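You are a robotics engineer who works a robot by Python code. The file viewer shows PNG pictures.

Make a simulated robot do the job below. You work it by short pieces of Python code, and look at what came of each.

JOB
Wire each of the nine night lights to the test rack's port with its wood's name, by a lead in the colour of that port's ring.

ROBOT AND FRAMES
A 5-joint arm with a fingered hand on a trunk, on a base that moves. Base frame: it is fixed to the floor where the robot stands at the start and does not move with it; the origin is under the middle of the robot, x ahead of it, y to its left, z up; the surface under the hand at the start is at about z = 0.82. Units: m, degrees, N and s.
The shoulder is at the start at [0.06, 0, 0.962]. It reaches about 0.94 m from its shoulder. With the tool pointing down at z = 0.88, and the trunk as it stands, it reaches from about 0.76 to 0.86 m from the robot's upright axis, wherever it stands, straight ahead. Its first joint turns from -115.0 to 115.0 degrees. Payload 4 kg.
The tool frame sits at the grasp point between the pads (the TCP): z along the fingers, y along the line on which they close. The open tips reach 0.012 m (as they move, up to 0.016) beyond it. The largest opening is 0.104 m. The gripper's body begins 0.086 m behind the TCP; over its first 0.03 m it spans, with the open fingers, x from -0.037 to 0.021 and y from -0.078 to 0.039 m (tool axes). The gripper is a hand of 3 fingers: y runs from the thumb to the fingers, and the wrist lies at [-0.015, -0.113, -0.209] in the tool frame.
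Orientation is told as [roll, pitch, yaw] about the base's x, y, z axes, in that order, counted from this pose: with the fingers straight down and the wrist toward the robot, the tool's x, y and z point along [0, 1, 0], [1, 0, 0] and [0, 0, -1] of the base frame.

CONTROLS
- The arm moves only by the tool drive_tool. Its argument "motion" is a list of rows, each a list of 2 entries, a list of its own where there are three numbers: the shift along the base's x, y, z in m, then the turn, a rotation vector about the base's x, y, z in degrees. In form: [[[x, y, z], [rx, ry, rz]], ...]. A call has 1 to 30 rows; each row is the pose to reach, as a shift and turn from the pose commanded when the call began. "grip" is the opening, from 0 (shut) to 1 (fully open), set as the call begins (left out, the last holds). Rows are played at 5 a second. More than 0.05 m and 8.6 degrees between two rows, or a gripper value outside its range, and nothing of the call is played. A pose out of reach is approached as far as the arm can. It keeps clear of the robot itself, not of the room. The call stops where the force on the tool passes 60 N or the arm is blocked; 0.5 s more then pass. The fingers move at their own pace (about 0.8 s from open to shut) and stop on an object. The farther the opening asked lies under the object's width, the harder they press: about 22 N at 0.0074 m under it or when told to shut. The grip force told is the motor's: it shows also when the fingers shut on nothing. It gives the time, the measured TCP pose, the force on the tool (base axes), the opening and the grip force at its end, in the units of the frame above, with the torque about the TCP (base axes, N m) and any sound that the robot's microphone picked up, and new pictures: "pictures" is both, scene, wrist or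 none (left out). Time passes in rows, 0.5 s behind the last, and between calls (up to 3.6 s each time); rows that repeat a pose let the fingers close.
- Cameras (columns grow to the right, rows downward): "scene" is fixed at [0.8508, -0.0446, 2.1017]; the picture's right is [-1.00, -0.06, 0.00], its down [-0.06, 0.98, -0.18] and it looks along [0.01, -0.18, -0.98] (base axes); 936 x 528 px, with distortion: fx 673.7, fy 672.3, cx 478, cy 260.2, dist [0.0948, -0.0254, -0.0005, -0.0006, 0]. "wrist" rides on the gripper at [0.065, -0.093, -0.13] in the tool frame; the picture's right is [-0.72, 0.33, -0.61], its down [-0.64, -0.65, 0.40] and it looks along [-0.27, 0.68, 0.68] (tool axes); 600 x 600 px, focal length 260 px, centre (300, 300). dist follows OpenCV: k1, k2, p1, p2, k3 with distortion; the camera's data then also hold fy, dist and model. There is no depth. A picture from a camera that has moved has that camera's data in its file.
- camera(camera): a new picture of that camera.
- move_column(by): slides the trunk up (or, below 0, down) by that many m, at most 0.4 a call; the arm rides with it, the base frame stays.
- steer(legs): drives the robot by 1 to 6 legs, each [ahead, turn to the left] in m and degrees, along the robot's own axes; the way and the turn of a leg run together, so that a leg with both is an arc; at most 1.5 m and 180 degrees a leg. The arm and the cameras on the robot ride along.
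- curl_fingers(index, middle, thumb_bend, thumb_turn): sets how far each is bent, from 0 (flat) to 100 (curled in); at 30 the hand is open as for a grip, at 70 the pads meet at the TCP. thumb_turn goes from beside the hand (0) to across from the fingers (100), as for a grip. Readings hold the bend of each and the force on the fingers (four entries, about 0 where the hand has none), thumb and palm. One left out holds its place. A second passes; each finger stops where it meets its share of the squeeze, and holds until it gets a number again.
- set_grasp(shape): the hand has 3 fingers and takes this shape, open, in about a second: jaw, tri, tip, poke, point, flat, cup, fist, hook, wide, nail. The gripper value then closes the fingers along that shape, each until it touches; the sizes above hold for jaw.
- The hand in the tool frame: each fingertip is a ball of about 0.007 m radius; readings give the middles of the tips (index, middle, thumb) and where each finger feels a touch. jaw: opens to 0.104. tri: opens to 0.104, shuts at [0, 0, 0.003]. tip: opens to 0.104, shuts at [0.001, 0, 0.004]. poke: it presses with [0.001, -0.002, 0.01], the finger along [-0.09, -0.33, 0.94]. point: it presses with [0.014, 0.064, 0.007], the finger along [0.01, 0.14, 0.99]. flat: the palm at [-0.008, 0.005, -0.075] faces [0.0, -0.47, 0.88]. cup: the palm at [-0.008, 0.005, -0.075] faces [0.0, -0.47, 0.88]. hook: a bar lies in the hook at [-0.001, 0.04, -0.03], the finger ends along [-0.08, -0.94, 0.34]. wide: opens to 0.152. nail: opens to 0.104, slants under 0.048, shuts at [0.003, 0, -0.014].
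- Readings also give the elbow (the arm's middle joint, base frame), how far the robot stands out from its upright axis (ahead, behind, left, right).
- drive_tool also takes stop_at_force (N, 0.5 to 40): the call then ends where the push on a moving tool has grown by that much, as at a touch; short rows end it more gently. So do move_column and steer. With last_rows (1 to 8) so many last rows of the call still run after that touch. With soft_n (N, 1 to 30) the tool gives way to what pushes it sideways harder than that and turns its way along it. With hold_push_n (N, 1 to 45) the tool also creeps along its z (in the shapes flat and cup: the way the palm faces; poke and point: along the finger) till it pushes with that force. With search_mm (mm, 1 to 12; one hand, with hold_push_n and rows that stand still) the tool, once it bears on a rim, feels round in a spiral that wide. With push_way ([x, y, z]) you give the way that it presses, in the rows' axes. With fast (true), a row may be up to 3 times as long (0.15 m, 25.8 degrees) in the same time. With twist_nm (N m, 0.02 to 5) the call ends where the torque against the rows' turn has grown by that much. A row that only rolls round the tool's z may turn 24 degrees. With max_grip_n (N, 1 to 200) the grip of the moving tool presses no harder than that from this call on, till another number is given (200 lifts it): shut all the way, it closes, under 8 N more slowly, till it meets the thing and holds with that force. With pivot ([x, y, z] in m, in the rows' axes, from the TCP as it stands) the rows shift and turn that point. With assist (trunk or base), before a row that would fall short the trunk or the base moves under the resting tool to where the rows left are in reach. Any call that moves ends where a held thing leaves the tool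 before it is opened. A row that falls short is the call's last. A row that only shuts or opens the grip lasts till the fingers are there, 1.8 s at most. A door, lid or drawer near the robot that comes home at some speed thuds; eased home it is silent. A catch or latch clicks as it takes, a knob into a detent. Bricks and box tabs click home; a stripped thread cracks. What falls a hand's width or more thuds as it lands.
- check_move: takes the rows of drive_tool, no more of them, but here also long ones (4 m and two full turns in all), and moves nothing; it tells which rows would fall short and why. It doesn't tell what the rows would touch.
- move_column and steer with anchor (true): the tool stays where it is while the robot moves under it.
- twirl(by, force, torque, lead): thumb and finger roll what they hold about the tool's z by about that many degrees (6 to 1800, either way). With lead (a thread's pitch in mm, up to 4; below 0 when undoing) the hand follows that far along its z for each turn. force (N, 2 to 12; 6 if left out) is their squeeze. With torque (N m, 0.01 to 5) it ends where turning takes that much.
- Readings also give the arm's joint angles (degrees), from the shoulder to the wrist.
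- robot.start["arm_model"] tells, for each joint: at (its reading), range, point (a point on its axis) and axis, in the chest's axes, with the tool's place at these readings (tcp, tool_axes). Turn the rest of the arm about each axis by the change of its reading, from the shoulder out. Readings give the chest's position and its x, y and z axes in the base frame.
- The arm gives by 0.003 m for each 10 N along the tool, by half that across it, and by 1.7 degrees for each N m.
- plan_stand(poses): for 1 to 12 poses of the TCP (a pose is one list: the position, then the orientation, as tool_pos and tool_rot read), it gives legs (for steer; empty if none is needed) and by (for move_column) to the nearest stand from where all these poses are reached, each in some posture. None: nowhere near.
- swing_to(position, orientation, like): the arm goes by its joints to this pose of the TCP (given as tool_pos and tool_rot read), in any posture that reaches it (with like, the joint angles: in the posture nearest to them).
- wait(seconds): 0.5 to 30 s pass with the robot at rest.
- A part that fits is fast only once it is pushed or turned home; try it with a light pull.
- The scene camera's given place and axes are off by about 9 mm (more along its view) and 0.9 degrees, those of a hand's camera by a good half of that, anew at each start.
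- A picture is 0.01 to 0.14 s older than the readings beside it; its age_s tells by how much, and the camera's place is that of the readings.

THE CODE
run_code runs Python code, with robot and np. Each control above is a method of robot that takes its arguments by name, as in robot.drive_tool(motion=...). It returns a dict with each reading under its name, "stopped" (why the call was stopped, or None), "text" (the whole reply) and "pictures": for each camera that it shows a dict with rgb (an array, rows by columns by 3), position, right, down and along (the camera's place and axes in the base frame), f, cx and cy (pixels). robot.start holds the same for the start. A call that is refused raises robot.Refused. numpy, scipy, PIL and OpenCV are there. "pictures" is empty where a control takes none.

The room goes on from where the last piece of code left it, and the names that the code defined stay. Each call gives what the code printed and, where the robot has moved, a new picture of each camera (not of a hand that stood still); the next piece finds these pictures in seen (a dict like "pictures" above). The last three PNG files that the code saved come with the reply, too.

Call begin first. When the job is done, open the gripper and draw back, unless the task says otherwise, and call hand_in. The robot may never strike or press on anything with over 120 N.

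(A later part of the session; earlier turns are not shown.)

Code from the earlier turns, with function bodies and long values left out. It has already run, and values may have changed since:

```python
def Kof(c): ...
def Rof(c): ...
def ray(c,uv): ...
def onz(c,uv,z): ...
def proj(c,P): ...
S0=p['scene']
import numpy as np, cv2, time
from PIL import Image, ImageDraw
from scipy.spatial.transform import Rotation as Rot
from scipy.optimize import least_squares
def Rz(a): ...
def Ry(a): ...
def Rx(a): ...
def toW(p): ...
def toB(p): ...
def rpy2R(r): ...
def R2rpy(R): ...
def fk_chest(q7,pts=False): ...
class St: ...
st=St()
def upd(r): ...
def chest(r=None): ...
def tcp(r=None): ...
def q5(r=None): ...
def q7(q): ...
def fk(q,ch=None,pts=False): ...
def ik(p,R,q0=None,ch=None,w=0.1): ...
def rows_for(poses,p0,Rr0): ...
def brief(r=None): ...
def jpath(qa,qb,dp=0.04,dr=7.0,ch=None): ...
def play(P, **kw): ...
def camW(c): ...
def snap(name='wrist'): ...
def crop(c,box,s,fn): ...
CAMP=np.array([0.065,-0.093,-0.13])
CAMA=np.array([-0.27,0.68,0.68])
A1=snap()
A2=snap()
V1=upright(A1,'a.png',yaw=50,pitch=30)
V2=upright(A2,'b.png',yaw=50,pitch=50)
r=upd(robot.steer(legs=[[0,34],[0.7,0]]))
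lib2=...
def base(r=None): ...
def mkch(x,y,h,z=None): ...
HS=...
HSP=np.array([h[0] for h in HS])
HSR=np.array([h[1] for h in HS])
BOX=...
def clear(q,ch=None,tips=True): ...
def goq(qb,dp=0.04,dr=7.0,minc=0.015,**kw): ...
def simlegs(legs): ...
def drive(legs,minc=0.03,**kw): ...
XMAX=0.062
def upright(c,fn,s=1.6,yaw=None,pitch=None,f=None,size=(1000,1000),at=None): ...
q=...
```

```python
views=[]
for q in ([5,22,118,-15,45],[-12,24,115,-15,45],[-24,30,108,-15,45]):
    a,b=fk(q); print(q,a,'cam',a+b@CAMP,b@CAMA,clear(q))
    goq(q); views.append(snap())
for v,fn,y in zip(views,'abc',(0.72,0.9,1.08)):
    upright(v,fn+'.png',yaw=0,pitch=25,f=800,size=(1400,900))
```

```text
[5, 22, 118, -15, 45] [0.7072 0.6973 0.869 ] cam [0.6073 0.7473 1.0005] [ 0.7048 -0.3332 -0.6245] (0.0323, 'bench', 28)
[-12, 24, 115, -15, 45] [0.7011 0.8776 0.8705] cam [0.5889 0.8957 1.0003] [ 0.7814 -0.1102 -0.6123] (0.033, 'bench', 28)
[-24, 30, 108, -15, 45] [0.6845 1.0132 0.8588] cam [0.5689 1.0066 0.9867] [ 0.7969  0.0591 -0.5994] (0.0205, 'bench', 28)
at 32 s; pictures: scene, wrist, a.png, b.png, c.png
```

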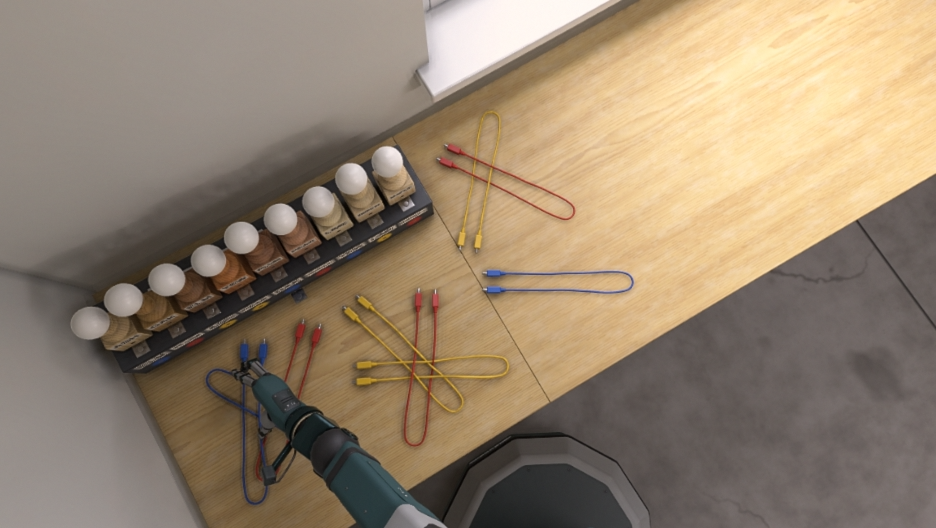

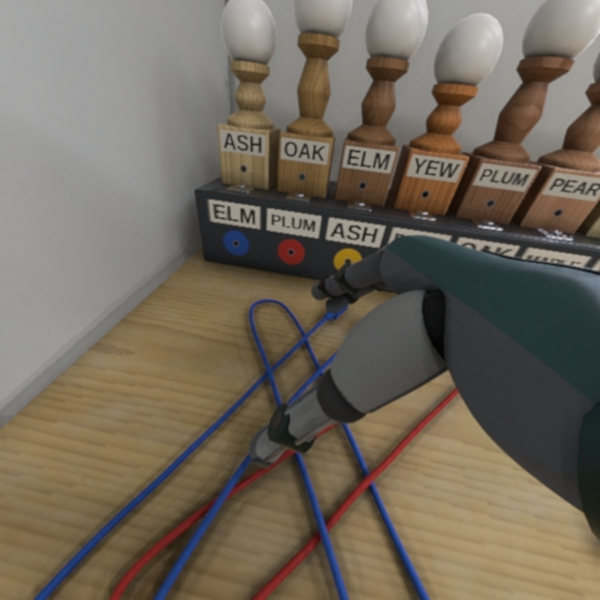

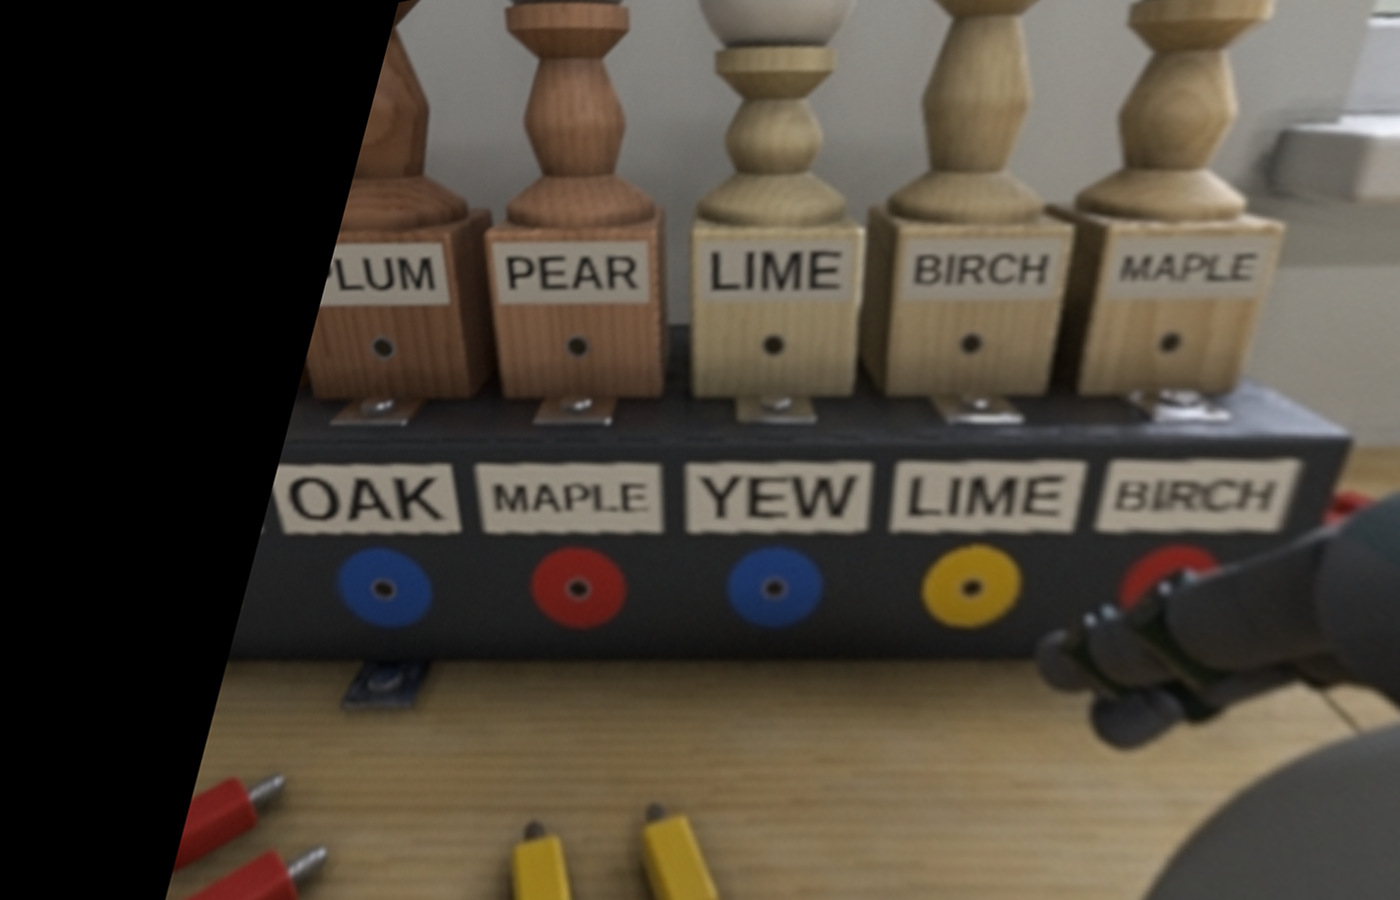

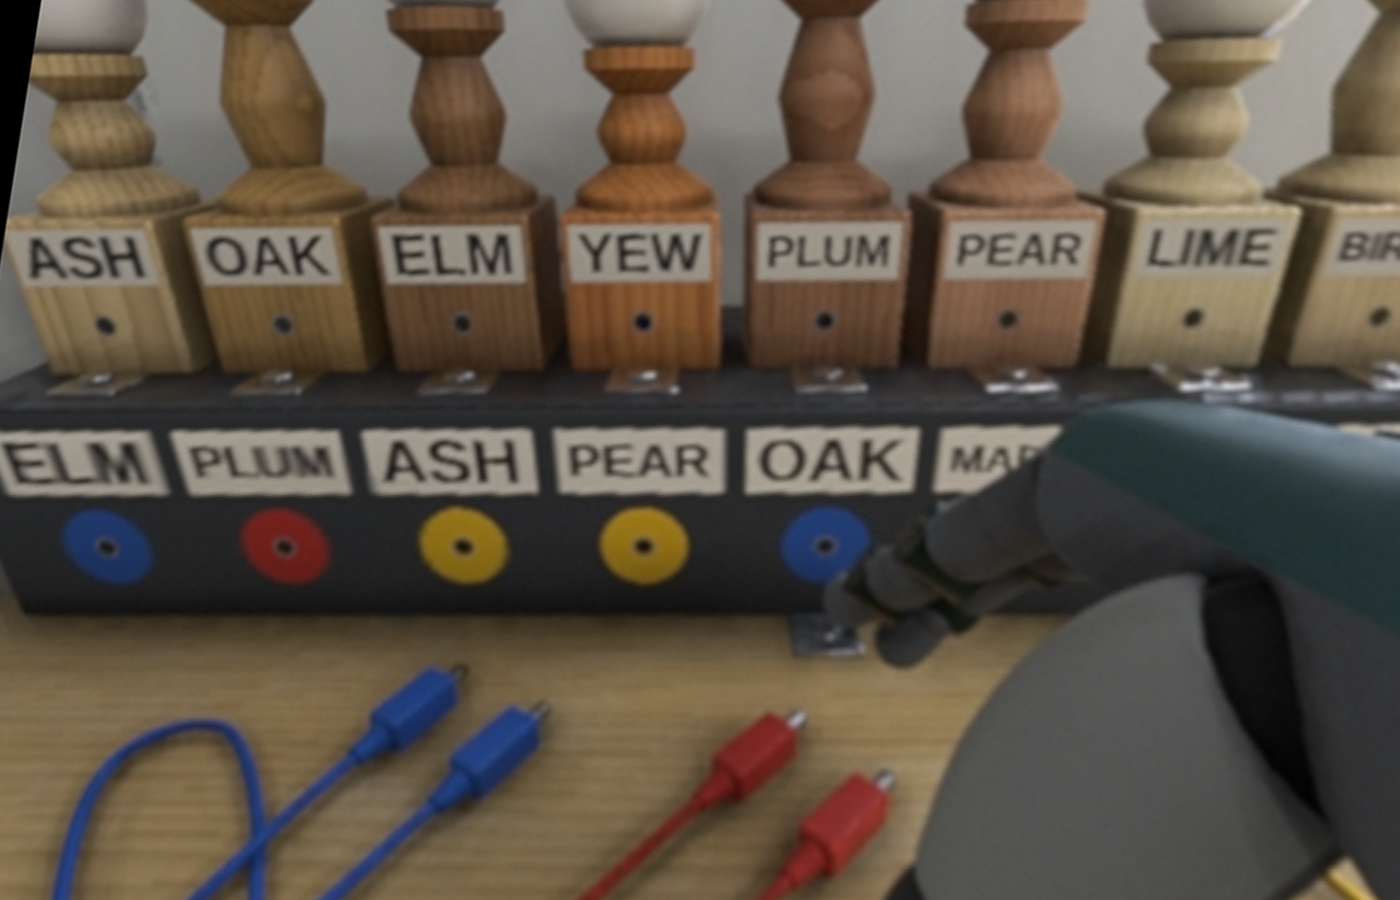

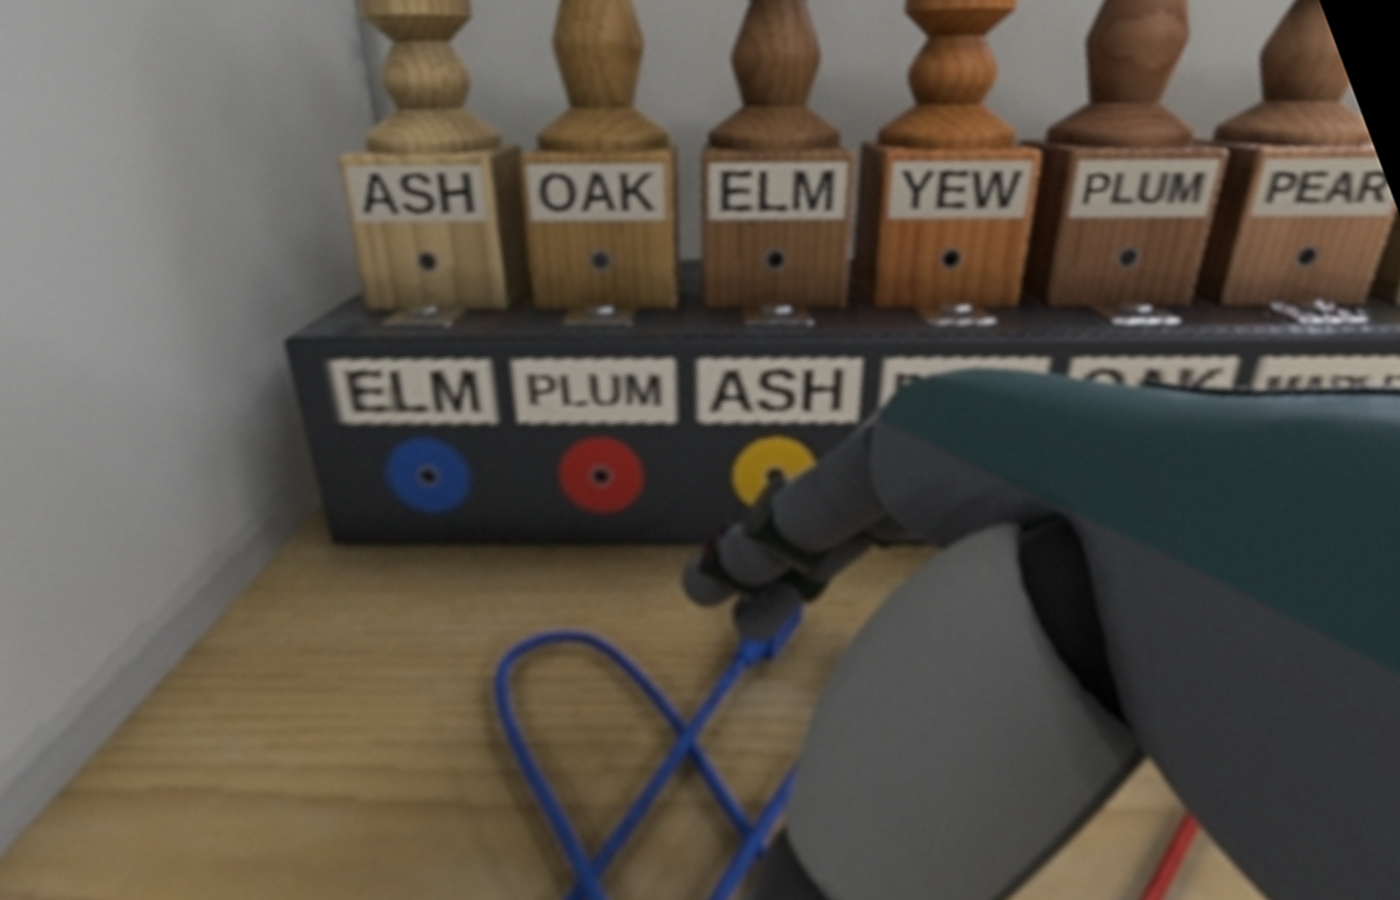

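```python
goq([-20,15,110,-15,45]); goq([15,12,110,-15,90]); brief()
def hold(n=1,**kw): return upd(robot.drive_tool(motion=[[[0,0,0],[0,0,0]]]*n,**kw))
ims=[]
for sh in ('jaw','tri','tip','nail'):
    r=upd(robot.set_grasp(shape=sh)); print(sh,r['width'],r['bend'],r['fingertips'])
    for g in (0.3,0.2,0.11,0):
        r=hold(grip=g); print('  ',g,r['width'],r['bend'],r['fingertips'])
        if g==0.11: ims.append((snap()['rgb'],snap('scene')['rgb']))
Image.fromarray(np.vstack([np.hstack([ims[0][0],ims[1][0]]),np.hstack([ims[2][0],ims[3][0]])])).save('a.png')
uv=proj(camW(S0),tcp()[0])[0].astype(int); print(uv)
Image.fromarray(np.hstack([i[1][uv[1]-40:uv[1]+100,uv[0]-40:uv[0]+70] for i in ims])).resize((440*4,140*4),Image.BICUBIC).save('b.png')
```

```text
t 36.3 stop None | p [0.7506 0.5794 1.0772] q [ 14.9  11.8 109.8 -14.6  89.6] F [ 0.   0.4 -0.5] w 0.1037 g 0.0 | chest [0.0453 0.7    0.9622] 1.19 
jaw 0.1037 [30.0, 30.0, 30.0, 97.0] [[0.006, 0.0583, 0.0032], [-0.0107, 0.0588, 0.0036], [0.0004, -0.0592, 0.0024]]
   0.3 0.0306 [58.0, 58.0, 58.0, 100.0] [[0.0061, 0.0217, 0.0041], [-0.0115, 0.0236, 0.004], [0.0, -0.0241, 0.0027]]
   0.2 0.0215 [65.0, 64.0, 62.0, 100.0] [[0.0059, 0.0149, 0.0027], [-0.0111, 0.0162, 0.0026], [0.0002, -0.0139, 0.002]]
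   0.11 0.0113 [67.0, 66.0, 66.0, 100.0] [[0.0061, 0.0122, 0.004], [-0.0114, 0.0136, 0.0036], [-0.0002, -0.0117, 0.0031]]
   0 0.0 [71.0, 72.0, 71.0, 100.0] [[0.0066, 0.0045, 0.0035], [-0.0112, 0.0022, 0.002], [0.0004, -0.0022, 0.0015]]
tri 0.0974 [33.0, 33.0, 33.0, 97.0] [[0.0077, 0.0534, 0.0057], [-0.0092, 0.054, 0.0048], [0.0011, -0.0552, 0.0024]]
   0.3 0.0309 [58.0, 58.0, 58.0, 100.0] [[0.0088, 0.0224, 0.0043], [-0.0084, 0.0223, 0.0028], [0.0005, -0.0233, 0.0027]]
   0.2 0.0213 [63.0, 63.0, 61.0, 100.0] [[0.0096, 0.0176, 0.0035], [-0.0087, 0.0174, 0.0042], [0.0005, -0.0168, 0.0022]]
   0.11 0.0105 [67.0, 67.0, 66.0, 100.0] [[0.008, 0.011, 0.0033], [-0.0089, 0.0122, 0.0036], [0.0, -0.0116, 0.0029]]
   0 0.0002 [70.0, 71.0, 70.0, 100.0] [[0.0091, 0.0032, 0.0038], [-0.0096, 0.0052, 0.0034], [-0.0005, -0.0048, 0.0021]]
tip 0.0967 [33.0, 93.0, 32.0, 98.0] [[0.001, 0.053, 0.0048], [-0.0094, -0.0042, -0.0457], [-0.0002, -0.0561, 0.0037]]
   0.3 0.031 [58.0, 93.0, 58.0, 100.0] [[-0.0002, 0.0233, 0.0043], [-0.0076, -0.0039, -0.0472], [-0.0004, -0.0229, 0.003]]
   0.2 0.0191 [61.0, 93.0, 62.0, 100.0] [[0.0004, 0.0173, 0.0036], [-0.0087, -0.0045, -0.047], [-0.0002, -0.0176, 0.003]]
   0.11 0.013 [67.0, 93.0, 65.0, 100.0] [[0.0008, 0.0101, 0.0035], [-0.0087, -0.0045, -0.047], [-0.0004, -0.0128, 0.0024]]
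   0 0.0003 [68.0, 93.0, 70.0, 100.0] [[0.0014, 0.0039, 0.0043], [-0.0076, -0.0034, -0.0473], [0.0001, -0.0056, 0.0032]]
nail 0.096 [33.0, 93.0, 32.0, 100.0] [[0.0002, 0.0539, 0.0038], [-0.0089, -0.0044, -0.0481], [-0.0002, -0.0522, 0.0027]]
   0.3 0.0312 [70.0, 93.0, 50.0, 100.0] [[0.0015, 0.0228, -0.0143], [-0.0087, -0.0039, -0.0472], [0.0008, -0.0239, -0.0151]]
   0.2 0.0207 [72.0, 93.0, 50.0, 100.0] [[0.0028, 0.0172, -0.0139], [-0.0087, -0.0039, -0.0472], [0.002, -0.0181, -0.0149]]
   0.11 0.0118 [74.0, 93.0, 50.0, 100.0] [[0.0034, 0.0125, -0.0141], [-0.0096, -0.0039, -0.0477], [0.0029, -0.0131, -0.0157]]
   0 0.0 [77.0, 95.0, 50.0, 100.0] [[0.0041, 0.0023, -0.0151], [-0.009, -0.0035, -0.0503], [0.0026, -0.0078, -0.0164]]
[456 216]
at 61 s; pictures: scene, wrist, a.png, b.png
```

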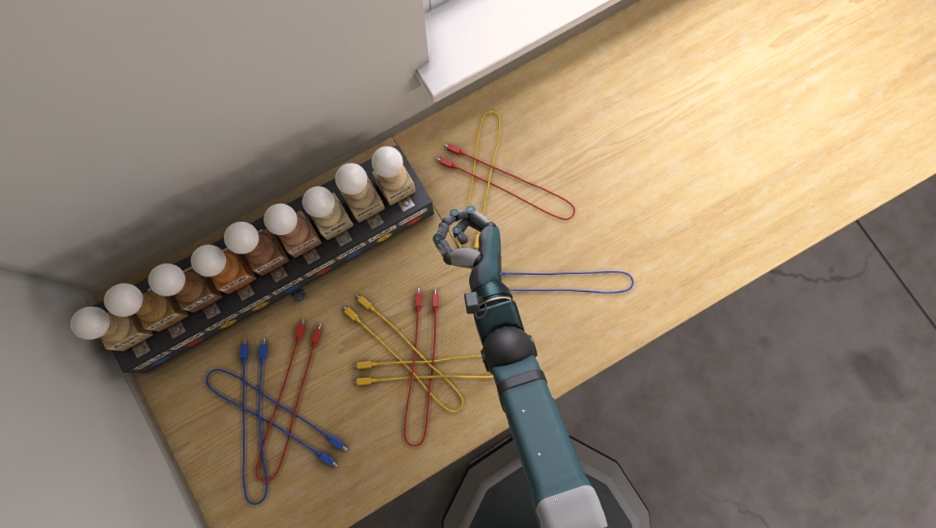

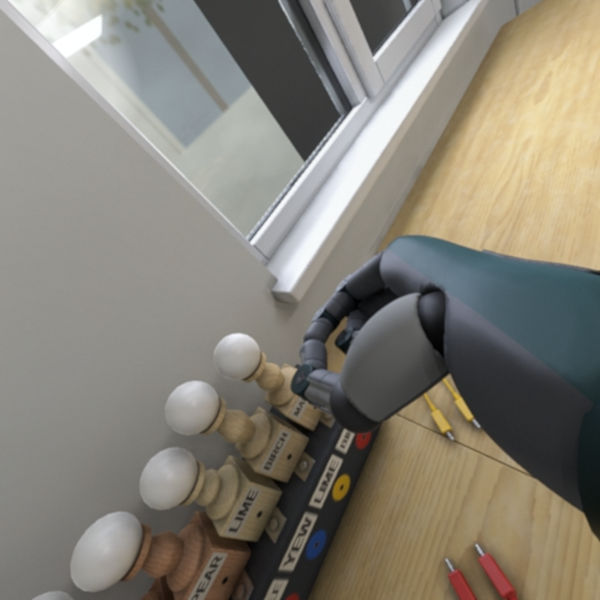

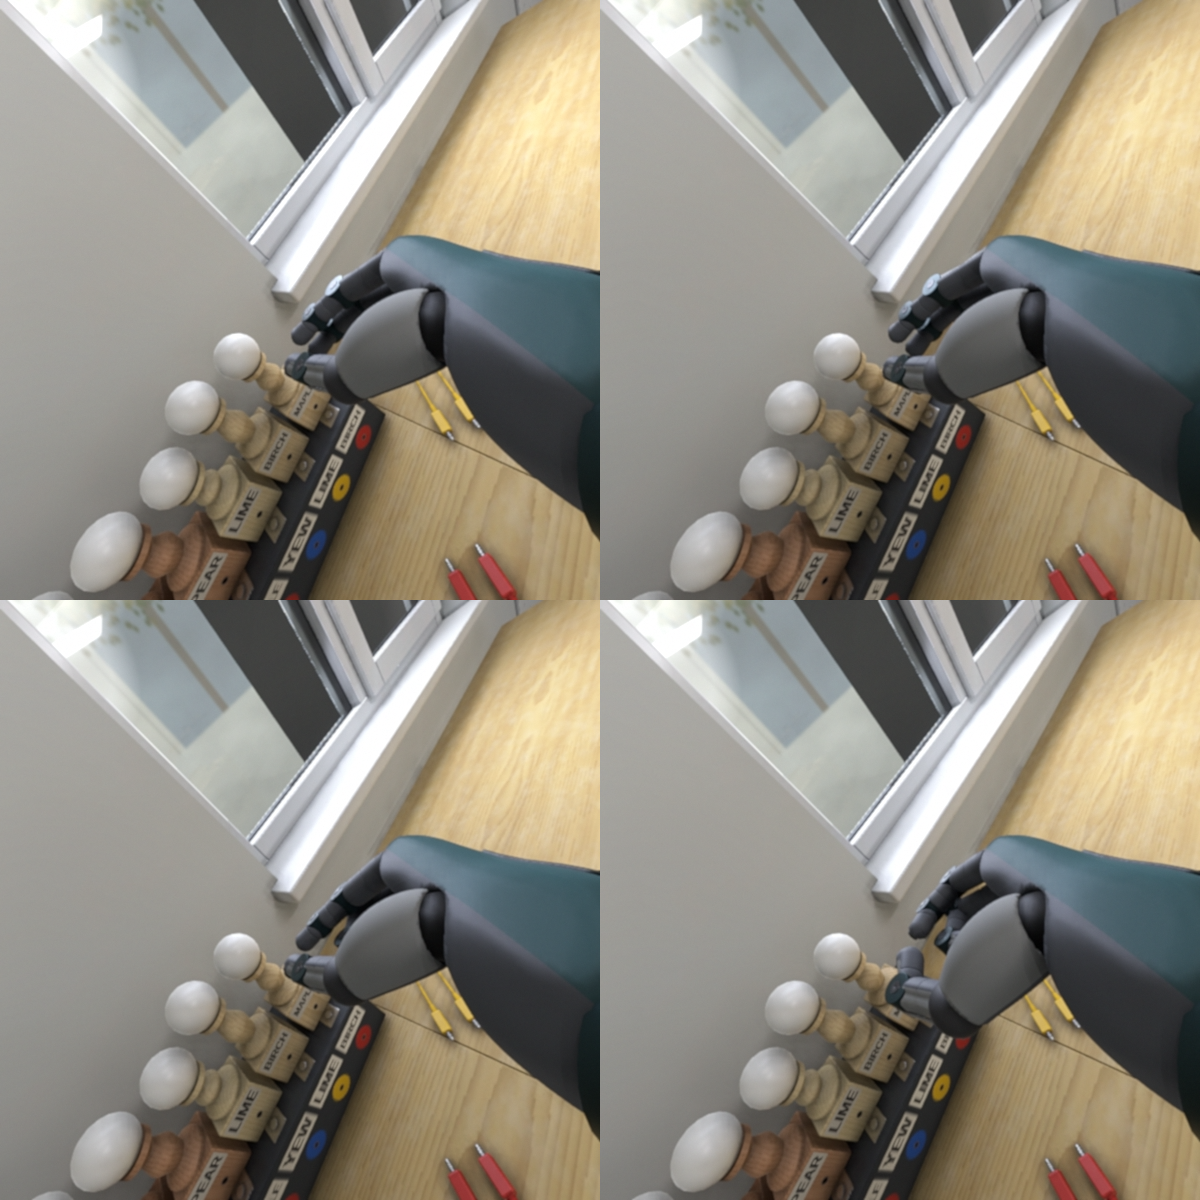

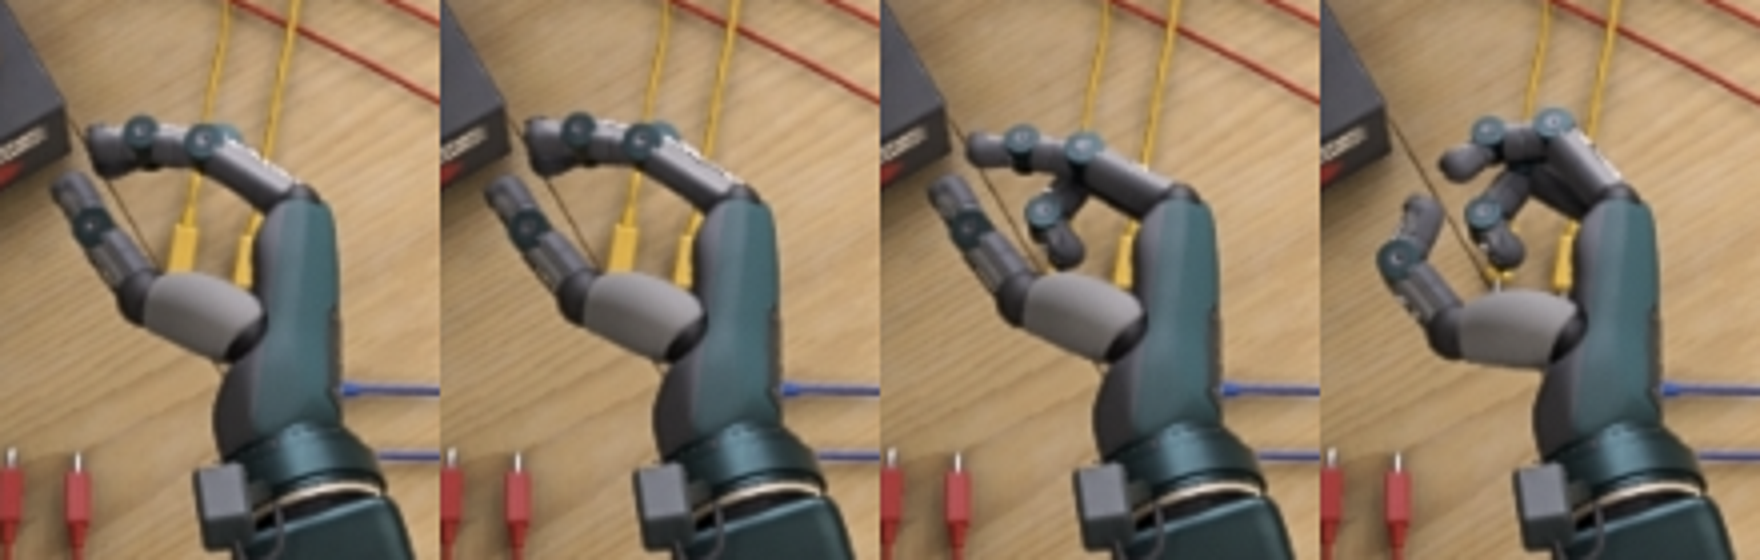

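```python
upd(robot.set_grasp(shape='tip')); hold(grip=0.2)
def tri(obs):
    A=np.zeros((3,3));b=np.zeros(3)
    for c,uv in obs:
        d=ray(c,uv)[0]; M=np.eye(3)-np.outer(d,d); A+=M; b+=M@c['position']
    return np.linalg.solve(A,b)
U=[upright(v,None,yaw=0,pitch=25,f=800,size=(1400,900)) for v in views]
print('L4',tri([(U[0],(383,347)),(U[1],(825,320)),(U[2],(1128,257))]))
print('L5',tri([(U[0],(577,346)),(U[1],(1008,319)),(U[2],(1307,256))]))
print('L0',tri([(U[1],(106,325)),(U[2],(427,260))]))
print('P4',tri([(U[0],(384,588)),(U[1],(825,545))]))
print('P0',tri([(U[1],(107,546)),(U[2],(428,475))]))
cal=list(views)
Q=[[12,25,105,-5,90],[5,30,95,15,20],[0,30,100,0,-30],[-10,30,100,0,-80],[-12,30,100,-3,140],[-15,33,92,12,60],[-22,36,88,15,100],[-25,34,92,10,10],[-8,20,112,-18,90],[8,22,112,-22,0],[-3,28,100,15,70]]
for q in Q:
    a,b=fk(q); print(q,a,'cam',a+b@CAMP,b@CAMA,clear(q))
```

```text
L4 [0.8602 0.8517 0.9237]
L5 [0.8589 0.7883 0.9244]
L0 [0.8613 1.105  0.9236]
P4 [0.8297 0.852  0.8494]
P0 [0.8293 1.1052 0.8526]
[12, 25, 105, -5, 90] [0.7743 0.6095 0.9321] cam [0.6816 0.6232 1.077 ] [ 0.5891 -0.2488 -0.7673] (0.0578, 'rack', 26)
[5, 30, 95, 15, 20] [0.7495 0.6848 0.8664] cam [0.6708 0.7499 1.0055] [ 0.6165 -0.3413 -0.7079] (0.0359, 'bench', 28)
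[0, 30, 100, 0, -30] [0.7588 0.7105 0.8577] cam [0.6165 0.7658 0.9382] [ 0.8941 -0.1484 -0.4199] (0.0255, 'bench', 28)
[-10, 30, 100, 0, -80] [0.7634 0.799  0.8708] cam [0.6004 0.7822 0.925 ] [ 0.8815  0.2609 -0.3906] (0.0374, 'bench', 26)
[-12, 30, 100, -3, 140] [0.7919 0.8737 0.9258] cam [0.7022 0.799  1.0529] [ 0.5513  0.2532 -0.7935] (0.0377, 'rack', 26)
[-15, 33, 92, 12, 60] [0.7528 0.9291 0.8785] cam [0.6809 0.9385 1.0351] [ 0.5765 -0.0939 -0.8102] (0.0434, 'rack', 9)
[-22, 36, 88, 15, 100] [0.7497 1.0124 0.8836] cam [0.7033 0.976  1.0457] [ 0.4072  0.082  -0.9084] (0.0473, 'bench', 9)
[-25, 34, 92, 10, 10] [0.6973 1.016  0.8529] cam [0.5795 1.0287 0.9784] [ 0.7761  0.0594 -0.626 ] (0.021, 'bench', 28)
[-8, 20, 112, -18, 90] [0.7521 0.8418 0.9769] cam [0.6347 0.8188 1.1013] [ 0.7718 -0.0107 -0.6339] (0.1019, 'rack', 26)
[8, 22, 112, -22, 0] [0.7504 0.6396 0.9227] cam [0.6124 0.7215 0.9862] [ 0.8945 -0.3788 -0.2325] (0.0742, 'rack', 26)
[-3, 28, 100, 15, 70] [0.7389 0.7862 0.8688] cam [0.6914 0.8013 1.034 ] [ 0.422  -0.1879 -0.8856] (0.0367, 'bench', 26)
at 64 s; pictures: scene, wrist
```

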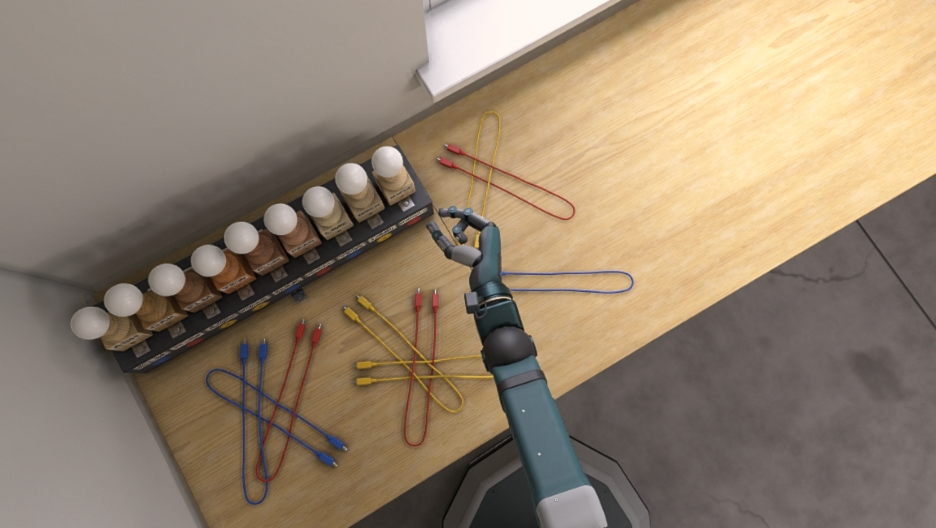

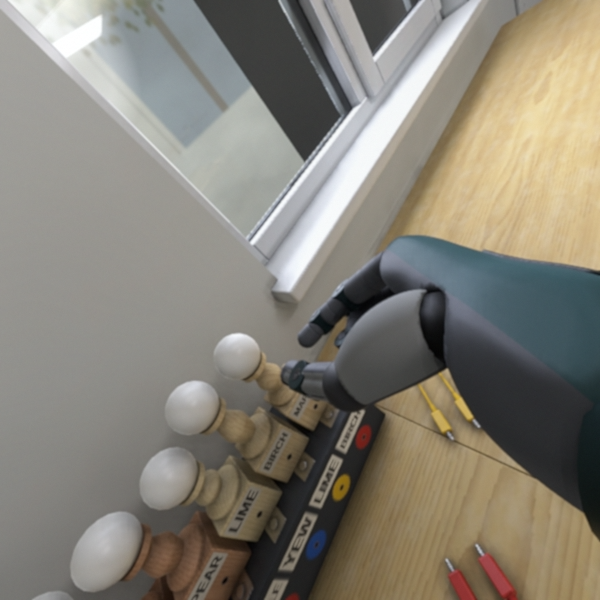

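```python
BOX['rack']=([0.825,0.545,0.8],[1.0,1.16,0.90]); BOX['lights']=([0.856,0.56,0.8],[1.0,1.14,1.08]); BOX['side']=([-3,1.19,0],[3,2,3])
upd(robot.move_column(by=0.02)); brief()
for q in Q:
    goq(q); hold(2); cal.append(snap()); brief()
ims=[cv2.resize(c['rgb'],(400,400),interpolation=cv2.INTER_AREA) for c in cal[2:]]
Image.fromarray(np.vstack([np.hstack(ims[i*4:i*4+4]) for i in range(3)])).save('a.png')
```

```text
t 65.1 stop None | p [0.7508 0.5811 1.0978] q [ 14.9  11.8 109.7 -14.4  89.6] F [-0.2  0.8  0. ] w 0.0203 g 0.0 | chest [0.0438 0.701  0.9811] 1.19 
t 67.0 stop None | p [0.7748 0.6094 0.9504] q [ 12.1  25.3 104.7  -5.1  90.1] F [ 0.3 -0.2 -1. ] w 0.0203 g 0.0 | chest [0.0438 0.701  0.981 ] 1.19 
t 70.3 stop None | p [0.7464 0.6871 0.8867] q [ 4.9 29.8 95.2 15.1 20.2] F [ 0.4 -0.3  0.1] w 0.0203 g 0.1 | chest [0.0438 0.7009 0.981 ] 1.19 
t 72.7 stop None | p [0.7564 0.7114 0.8773] q [  0.   29.9 100.3  -0.4 -30.1] F [ 0.8  0.3 -0.1] w 0.0203 g 0.0 | chest [0.0438 0.701  0.981 ] 1.19 
t 75.5 stop None | p [0.7625 0.7989 0.8899] q [ -9.9  30.1 100.   -0.2 -79.8] F [-0.5  0.3 -0.6] w 0.0203 g 0.0 | chest [0.0438 0.7011 0.981 ] 1.19 
t 83.3 stop None | p [0.7912 0.8764 0.9456] q [-12.1  30.1  99.9  -3.2 139.9] F [0.3 0.5 0.3] w 0.0203 g 0.1 | chest [0.0438 0.7011 0.981 ] 1.19 
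t 86.7 stop None | p [0.7498 0.9285 0.8987] q [-15.   32.6  92.5  11.6  59.9] F [-0.6 -0.3  0.1] w 0.0203 g 0.1 | chest [0.0438 0.7011 0.981 ] 1.19 
t 88.8 stop None | p [0.7483 1.0135 0.9012] q [-22.   36.1  88.   15.3 100.1] F [-0.5 -0.2 -0.2] w 0.0203 g 0.0 | chest [0.0438 0.7011 0.981 ] 1.19 
t 92.6 stop None | p [0.6964 1.0179 0.8729] q [-25.   34.2  91.6  10.3  10. ] F [-0.1  0.9  0. ] w 0.0203 g 0.1 | chest [0.0438 0.7011 0.981 ] 1.19 
t 96.3 stop None | p [0.7512 0.8417 0.9956] q [ -8.   20.  112.2 -18.6  90.1] F [ 1.1 -0.1 -0.4] w 0.0203 g 0.0 | chest [0.0438 0.701  0.981 ] 1.19 
t 99.8 stop None | p [0.75   0.6391 0.941 ] q [  8.   22.2 111.9 -22.2  -0.3] F [-0.5 -0.4  0. ] w 0.0203 g 0.0 | chest [0.0438 0.701  0.981 ] 1.19 
t 103.0 stop None | p [0.7356 0.7859 0.8884] q [ -2.9  27.8 100.2  15.   70.1] F [ 0.2  0.3 -0.3] w 0.0203 g 0.1 | chest [0.0438 0.701  0.981 ] 1.19
at 103 s; pictures: scene, wrist, a.png
```

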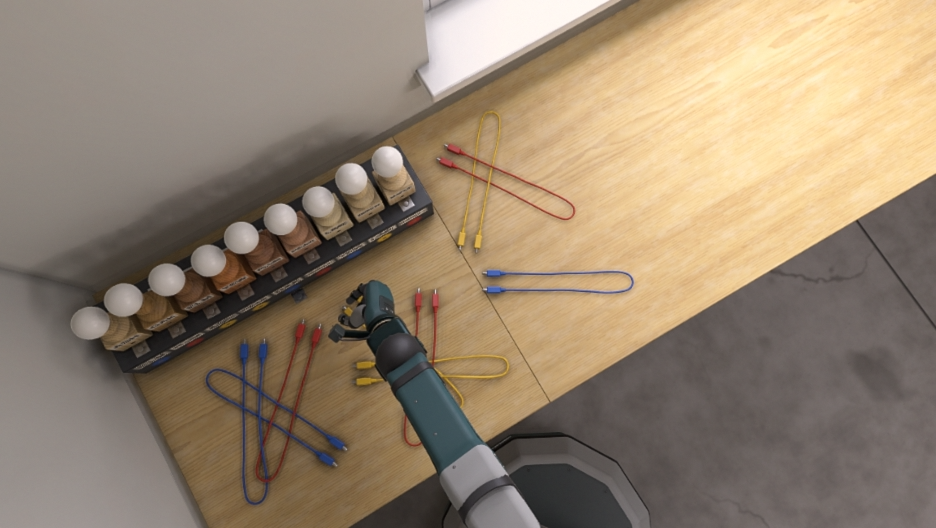

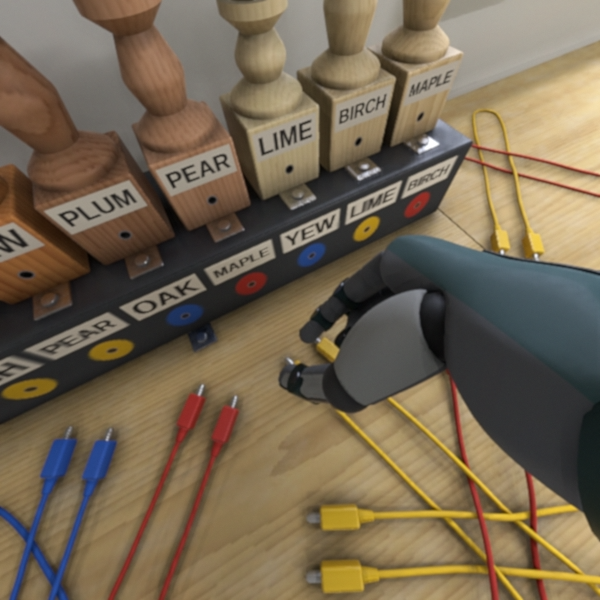

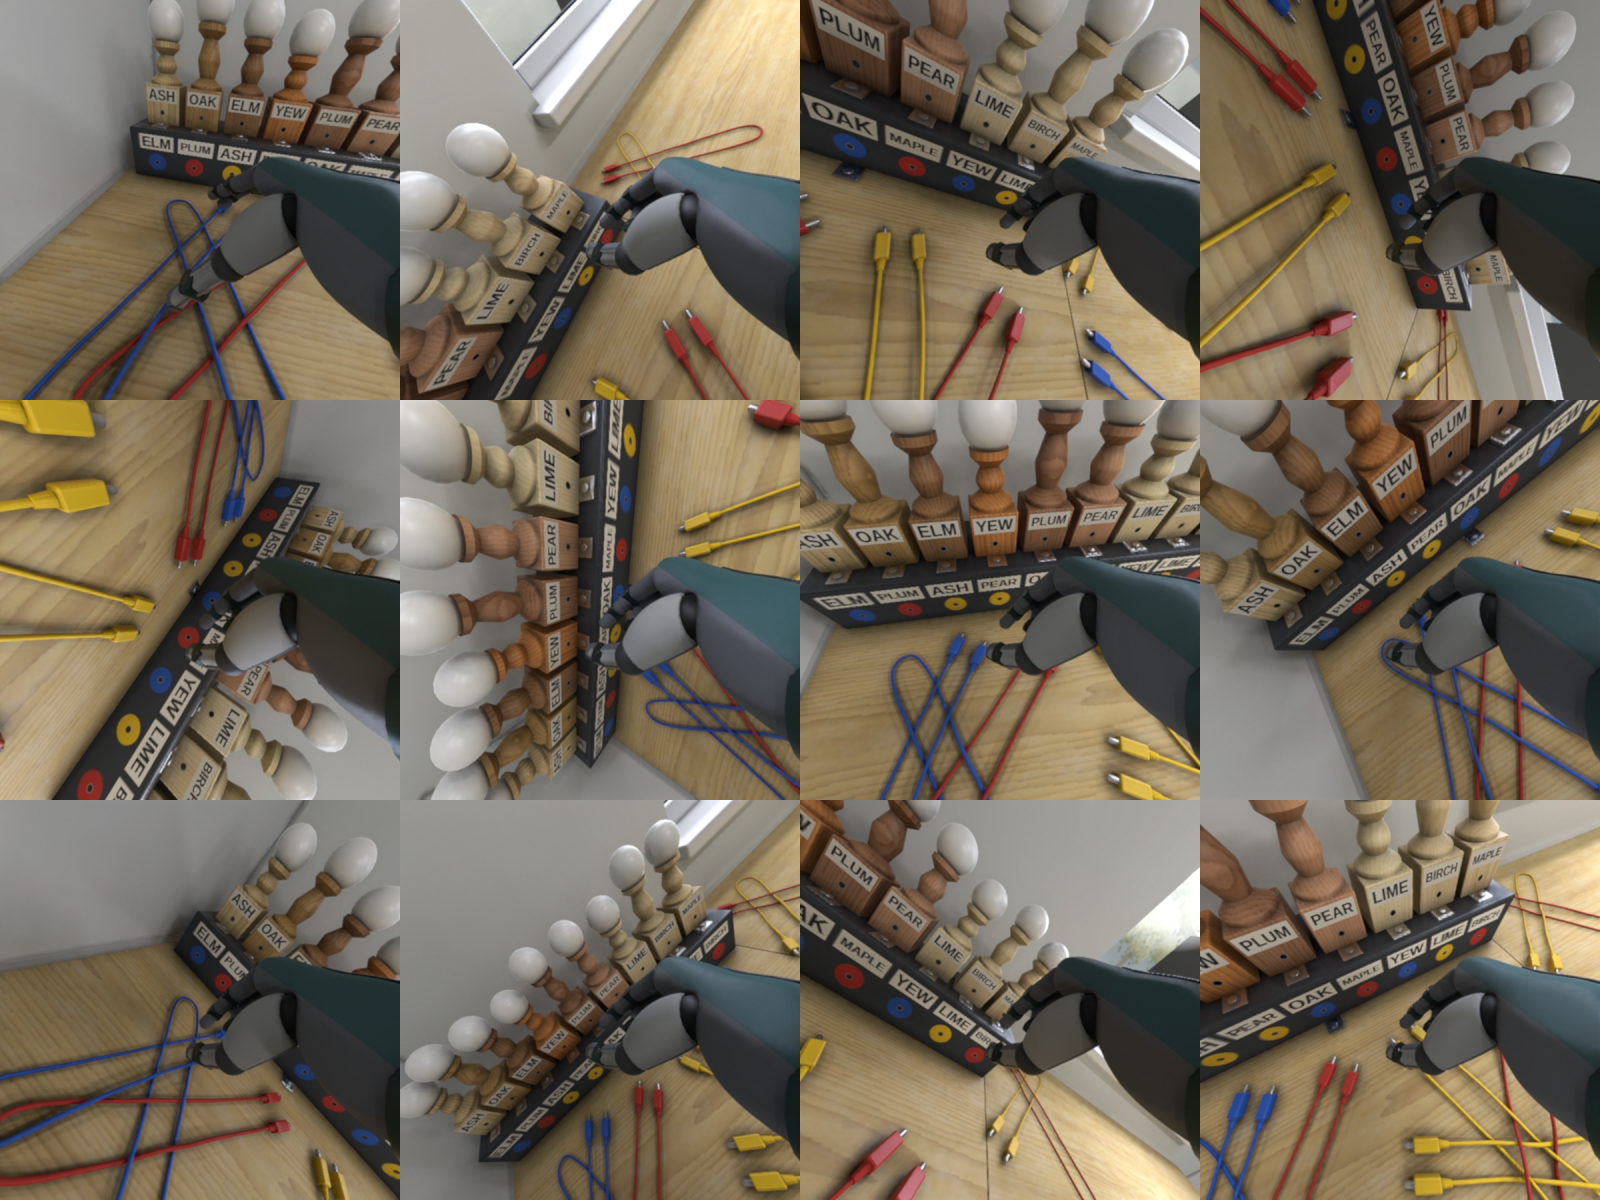

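```python
lib3=r'''
def rect(c,P,e1,e2,half=(0.024,0.024),res=0.0002):
    a=np.arange(-half[0],half[0]+res/2,res); b=np.arange(-half[1],half[1]+res/2,res)
    A,B=np.meshgrid(a,b); G=np.array(P)+A[...,None]*np.array(e1)+B[...,None]*np.array(e2)
    if 'dist' in c: uv=proj(c,G.reshape(-1,3)).reshape(A.shape+(2,))
    else:
        Qc=(G-c['position'])@Rof(c).T; z=np.maximum(Qc[...,2],1e-3)
        uv=np.stack([c['f']*Qc[...,0]/z+c['cx'],c['f']*Qc[...,1]/z+c['cy']],-1)
    uv=uv.astype(np.float32)
    im=cv2.remap(c['rgb'],uv[...,0],uv[...,1],cv2.INTER_CUBIC,borderMode=cv2.BORDER_CONSTANT)
    return im,G,uv
HANDPOLY=np.array([(395,228),(600,258),(600,560),(520,480),(450,385),(350,425),(270,405),(270,350),(292,315),(375,245)],np.int32)
HM=cv2.fillPoly(np.zeros((600,600),np.uint8),[HANDPOLY],1)
def inview(c,P,m=4):
    if (np.array(P)-c['position'])@c['along']<0.03: return False
    u,v=proj(c,P)[0]
    return m<u<599-m and m<v<599-m and not HM[int(v),int(u)]
def findport(c,P,kind,sr=0.007):
    P=np.array(P); rr=0.0165 if kind=='P' else 0.006
    for dy,dz in((0,0),(rr,0),(-rr,0),(0,rr),(0,-rr)):
        if not inview(c,P+[0,dy,dz]): return None
    d=P-c['position']; 
    if d[0]/np.linalg.norm(d)<0.35: return None
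    res=0.0002; H=0.026 if kind=='P' else 0.014
    im,G,uv=rect(c,P,(0,-1,0),(0,0,-1),(H,H),res); f=im.astype(np.float32)
    if kind=='P':
        s=f.max(2)-f.min(2); n=int(0.018/res); yy,xx=np.mgrid[-n:n+1,-n:n+1]*res; r=np.hypot(xx,yy)
        T=((r<0.0153)&(r>0.0035)).astype(np.float32)
    else:
        s=-f[...,0]; n=int(0.006/res); yy,xx=np.mgrid[-n:n+1,-n:n+1]*res; r=np.hypot(xx,yy); T=(r<0.0032).astype(np.float32)
    T=cv2.GaussianBlur(T,(0,0),3.5)
    M=cv2.matchTemplate(s,T,cv2.TM_CCOEFF_NORMED); i,j=np.unravel_index(M.argmax(),M.shape)
    if M[i,j]<0.85 or i in(0,M.shape[0]-1) or j in(0,M.shape[1]-1): return None
    di=0.5*(M[i-1,j]-M[i+1,j])/(M[i-1,j]-2*M[i,j]+M[i+1,j]); dj=0.5*(M[i,j-1]-M[i,j+1])/(M[i,j-1]-2*M[i,j]+M[i,j+1])
    X=G[i+n,j+n]+np.array([0,-dj*res,-di*res])
    if np.linalg.norm(X-P)>sr: return None
    return proj(c,X)[0],X,float(M[i,j])
def fixcam(c,d):
    R=Rof(c).T; o=dict(c); R2=R@Rot.from_rotvec(d[3:6]).as_matrix()
    o['position']=c['position']+R@d[:3]; o['right'],o['down'],o['along']=R2.T
    if len(d)>6: o['f']=c['f']*(1+d[6])
    return o
'''
open('/workdir/lib3.py','w').write(lib3); exec(lib3)
def portmodel(m):
    x,y,z,yaw,sp,dx,dz=m[:7]; o={}
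    for i in range(9):
        for k,a,b in(('P',0,0),('L',dx,dz)):
            o[k+str(i)]=np.array([x,y,z])+Rz(yaw)@np.array([a,(4-i)*sp,b])
    return o
m=np.array([0.8295,0.852,0.851,0,0.0635,0.030,0.073]); d=np.zeros(7)
for it in range(3):
    PM=portmodel(m); obs=[]
    for ci,c in enumerate(cal):
        cc=fixcam(c,d)
        for k,P in PM.items():
            o=findport(cc,P,k[0],0.008)
            if o: obs.append((ci,k,o[0]))
    def res(x):
        PM=portmodel(x[:7]); cs=[fixcam(c,x[7:]) for c in cal]
        return np.concatenate([proj(cs[ci],PM[k])[0]-uv for ci,k,uv in obs])
    s=least_squares(res,np.r_[m,d],loss='soft_l1',f_scale=0.5,x_scale=[.001]*3+[.1]+[.001]*3+[.001]*3+[.003]*4); m,d=s.x[:7],s.x[7:]
    e=res(s.x).reshape(-1,2); print(len(obs),m,d[:3],np.degrees(d[3:6]),d[6],'rms',e.std())
for ci in range(len(cal)):
    ee=e[[o[0]==ci for o in obs]]; print(ci,len(ee),ee.mean(0).round(2),ee.std(0).round(2))
```

```text
97 [ 0.8282  0.8564  0.8532 -0.8297  0.0638  0.0324  0.0713] [-0.0044 -0.0011 -0.004 ] [-0.0737 -0.2133  0.6058] 0.008989054846601311 rms 0.7533303543332446
128 [ 0.8273  0.8563  0.8533 -0.8254  0.0638  0.0326  0.0715] [-0.0037 -0.0005 -0.0034] [ 0.0237 -0.3379  0.5521] 0.0043001066709041115 rms 0.7368519483388932
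127 [ 0.8273  0.8563  0.8533 -0.8245  0.0638  0.0326  0.0715] [-0.0037 -0.0005 -0.0034] [ 0.0243 -0.3362  0.5532] 0.004344942779310955 rms 0.7380422686022453
0 9 [ 0.2  -0.83] [0.48 0.23]
1 14 [1.42 0.34] [0.14 0.11]
2 8 [-0.81  0.21] [0.54 0.32]
3 6 [0.53 0.12] [0.17 0.1 ]
4 7 [-0.15  2.05] [0.17 0.4 ]
5 6 [-0.15 -0.39] [0.21 0.25]
6 9 [ 0.33 -0.27] [0.08 0.21]
7 12 [-0.54  0.02] [0.16 0.43]
8 11 [ 0.39 -0.04] [0.53 0.06]
9 12 [-0.06  1.06] [0.43 0.68]
10 3 [1.14 0.79] [0.11 0.12]
11 10 [-0.28 -0.27] [0.08 0.1 ]
12 7 [-0.62 -0.01] [0.38 0.16]
13 13 [-0.22 -0.72] [0.53 0.25]
at 103 s; pictures: none, as the robot has not moved
```

```python
def res2(x):
    m=x[:7]; d=x[7:14]; E=x[14:].reshape(-1,6); PM=portmodel(m); out=[]
    cs=[]
    for c,e in zip(cal,E):
        cc=fixcam(c,d); Re=Rot.from_rotvec(e[3:]).as_matrix(); cc['position']=cc['position']+e[:3]
        for k in('right','down','along'): cc[k]=Re@cc[k]
        cs.append(cc)
    for ci in range(len(cal)):
        oo=[o for o in obs if o[0]==ci]
        out.append(((proj(cs[ci],[PM[o[1]] for o in oo])-np.array([o[2] for o in oo]))/0.15).ravel())
    out.append((E/np.array([.001]*3+[.003]*3)).ravel())
    return np.concatenate(out)
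x0=np.r_[m,d,np.zeros(6*len(cal))]
s=least_squares(res2,x0,loss='soft_l1',x_scale=np.r_[[.001]*3+[.1]+[.001]*3+[.001]*3+[.003]*4,([.001]*3+[.003]*3)*len(cal)])
m2,d2,E=s.x[:7],s.x[7:14],s.x[14:].reshape(-1,6)
print(m2.round(5),d2[:3],np.degrees(d2[3:6]),d2[6],'rms px',res2(s.x)[:2*len(obs)].std()*.15)
for e,c in zip(E,cal): print((e[:3]*1000).round(1),np.degrees(e[3:]).round(2),q5(c['r']))
cov=np.linalg.inv(s.jac.T@s.jac); print(np.sqrt(np.diag(cov))[:14])
# tool->camera nominal
for c in cal[3:7]:
    p_,R_=tcp(c['r']); print((c['position']-p_)@R_, (Rof(c)@R_).ravel())
```

```text
[ 0.8279  0.8569  0.8527 -0.7298  0.064   0.0325  0.0718] [-0.0033 -0.0003 -0.0026] [ 0.0612 -0.4854  0.4704] 0.0017147874206318125 rms px 0.0723499944679157
[-0.5  0.2  0.9] [-0.02 -0.03 -0.12] [  4.9  21.9 117.9 -14.9  45. ]
[-0.2 -1.1 -0.1] [-0.03  0.03 -0.03] [-12.   23.9 114.9 -14.8  45. ]
[ 0.6  0.7 -0.6] [-0.14  0.04  0.1 ] [-23.9  30.4 107.7 -15.   45.1]
[ 0.  -0.3 -0.1] [-0.03 -0.02  0.04] [ 12.1  25.3 104.7  -5.1  90.1]
[-0.5 -0.1 -0.7] [-0.    0.05  0.01] [ 4.9 29.8 95.2 15.1 20.2]
[-0.6  0.2  0.5] [-0.04  0.04  0.06] [  0.   29.9 100.3  -0.4 -30.1]
[ 0.2  0.1 -0.2] [ 0.14 -0.    0.12] [ -9.9  30.1 100.   -0.2 -79.8]
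[ 0.  -0.1  0.5] [0.08 0.   0.03] [-12.1  30.1  99.9  -3.2 139.9]
[ 0.3 -0.6 -0.2] [0.03 0.   0.11] [-15.   32.6  92.5  11.6  59.9]
[-0.1  0.6 -1. ] [ 0.07 -0.03 -0.02] [-22.   36.1  88.   15.3 100.1]
[ 0.4 -0.4  0.1] [ 0.01 -0.01 -0.09] [-25.   34.2  91.6  10.3  10. ]
[ 0.2 -0.   0.3] [0.03 0.01 0.01] [ -8.   20.  112.2 -18.6  90.1]
[-0.3  0.4 -0.1] [-0.04 -0.04  0.05] [  8.   22.2 111.9 -22.2  -0.3]
[0.4 0.1 0.5] [ 0.05 -0.07 -0.11] [ -2.9  27.8 100.2  15.   70.1]
[0.0019 0.0006 0.0016 0.0824 0.0002 0.0002 0.0003 0.0009 0.0005 0.0018 0.0013 0.0013 0.0013 0.0017]
[ 0.0649 -0.0929 -0.1298] [-0.7201  0.3246 -0.6132 -0.6391 -0.6545  0.4041 -0.2702  0.6828  0.6788]
[ 0.0658 -0.0924 -0.1294] [-0.7187  0.3241 -0.6152 -0.6408 -0.6524  0.4048 -0.2701  0.6851  0.6764]
[ 0.0649 -0.0919 -0.1288] [-0.7189  0.3255 -0.6141 -0.6405 -0.6536  0.4033 -0.2701  0.6832  0.6784]
[ 0.0664 -0.0926 -0.129 ] [-0.7171  0.3275 -0.6153 -0.6422 -0.6537  0.4006 -0.271   0.6823  0.679 ]
at 103 s; pictures: none, as the robot has not moved
```

```python
lib4=r'''
PM=portmodel(np.array(%s))
DC=np.array(%s)
NRM=Rz(%f)@np.array([1,0,0.])
def pnp(c,verbose=False,sr=0.008):
    # camera pose corrected by the sockets in view (with the reading as a prior)
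    cc=fixcam(c,DC); out=cc; ob=[]
    for it in range(2):
        ob=[]
        for k,P in PM.items():
            o=findport(out,P,k[0],sr if it==0 else 0.002)
            if o: ob.append((k,o[0]))
        if not ob: break
        Pk=np.array([PM[o[0]] for o in ob]); uv=np.array([o[1] for o in ob])
        def mk(e):
            o=dict(cc); Re=Rot.from_rotvec(e[3:]).as_matrix(); o['position']=cc['position']+e[:3]
            for k in('right','down','along'): o[k]=Re@cc[k]
            return o
        f=lambda e: np.r_[((proj(mk(e),Pk)-uv)/0.15).ravel(),e/np.array([.001]*3+[.002]*3)]
        s=least_squares(f,np.zeros(6),loss='soft_l1',x_scale=0.001); out=mk(s.x); out['e']=s.x
    out['ob']=[o[0] for o in ob]
    if verbose and ob: print('pnp',out['ob'],(out['e'][:3]*1000).round(1),np.degrees(out['e'][3:]).round(2),'rms',round((f(s.x)[:-6]*.15).std(),2))
    return out
''' % (list(map(float,m2)),list(map(float,d2)),m2[3])
lib4="def portmodel(m):\n    x,y,z,yaw,sp,dx,dz=m[:7]; o={}\n    for i in range(9):\n        for k,a,b in(('P',0,0),('L',dx,dz)):\n            o[k+str(i)]=np.array([x,y,z])+Rz(yaw)@np.array([a,(4-i)*sp,b])\n    return o\n"+lib4
open('/workdir/lib4.py','w').write(lib4); exec(lib4)
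CC=[pnp(c) for c in cal]
crop(CC[6],(0,0,260,400),4,'a.png')
crop(CC[13],(280,470,440,600),7,'b.png')
crop(CC[5],(0,380,280,600),5,'c.png')
```

```text
at 103 s; pictures: a.png, b.png, c.png
```

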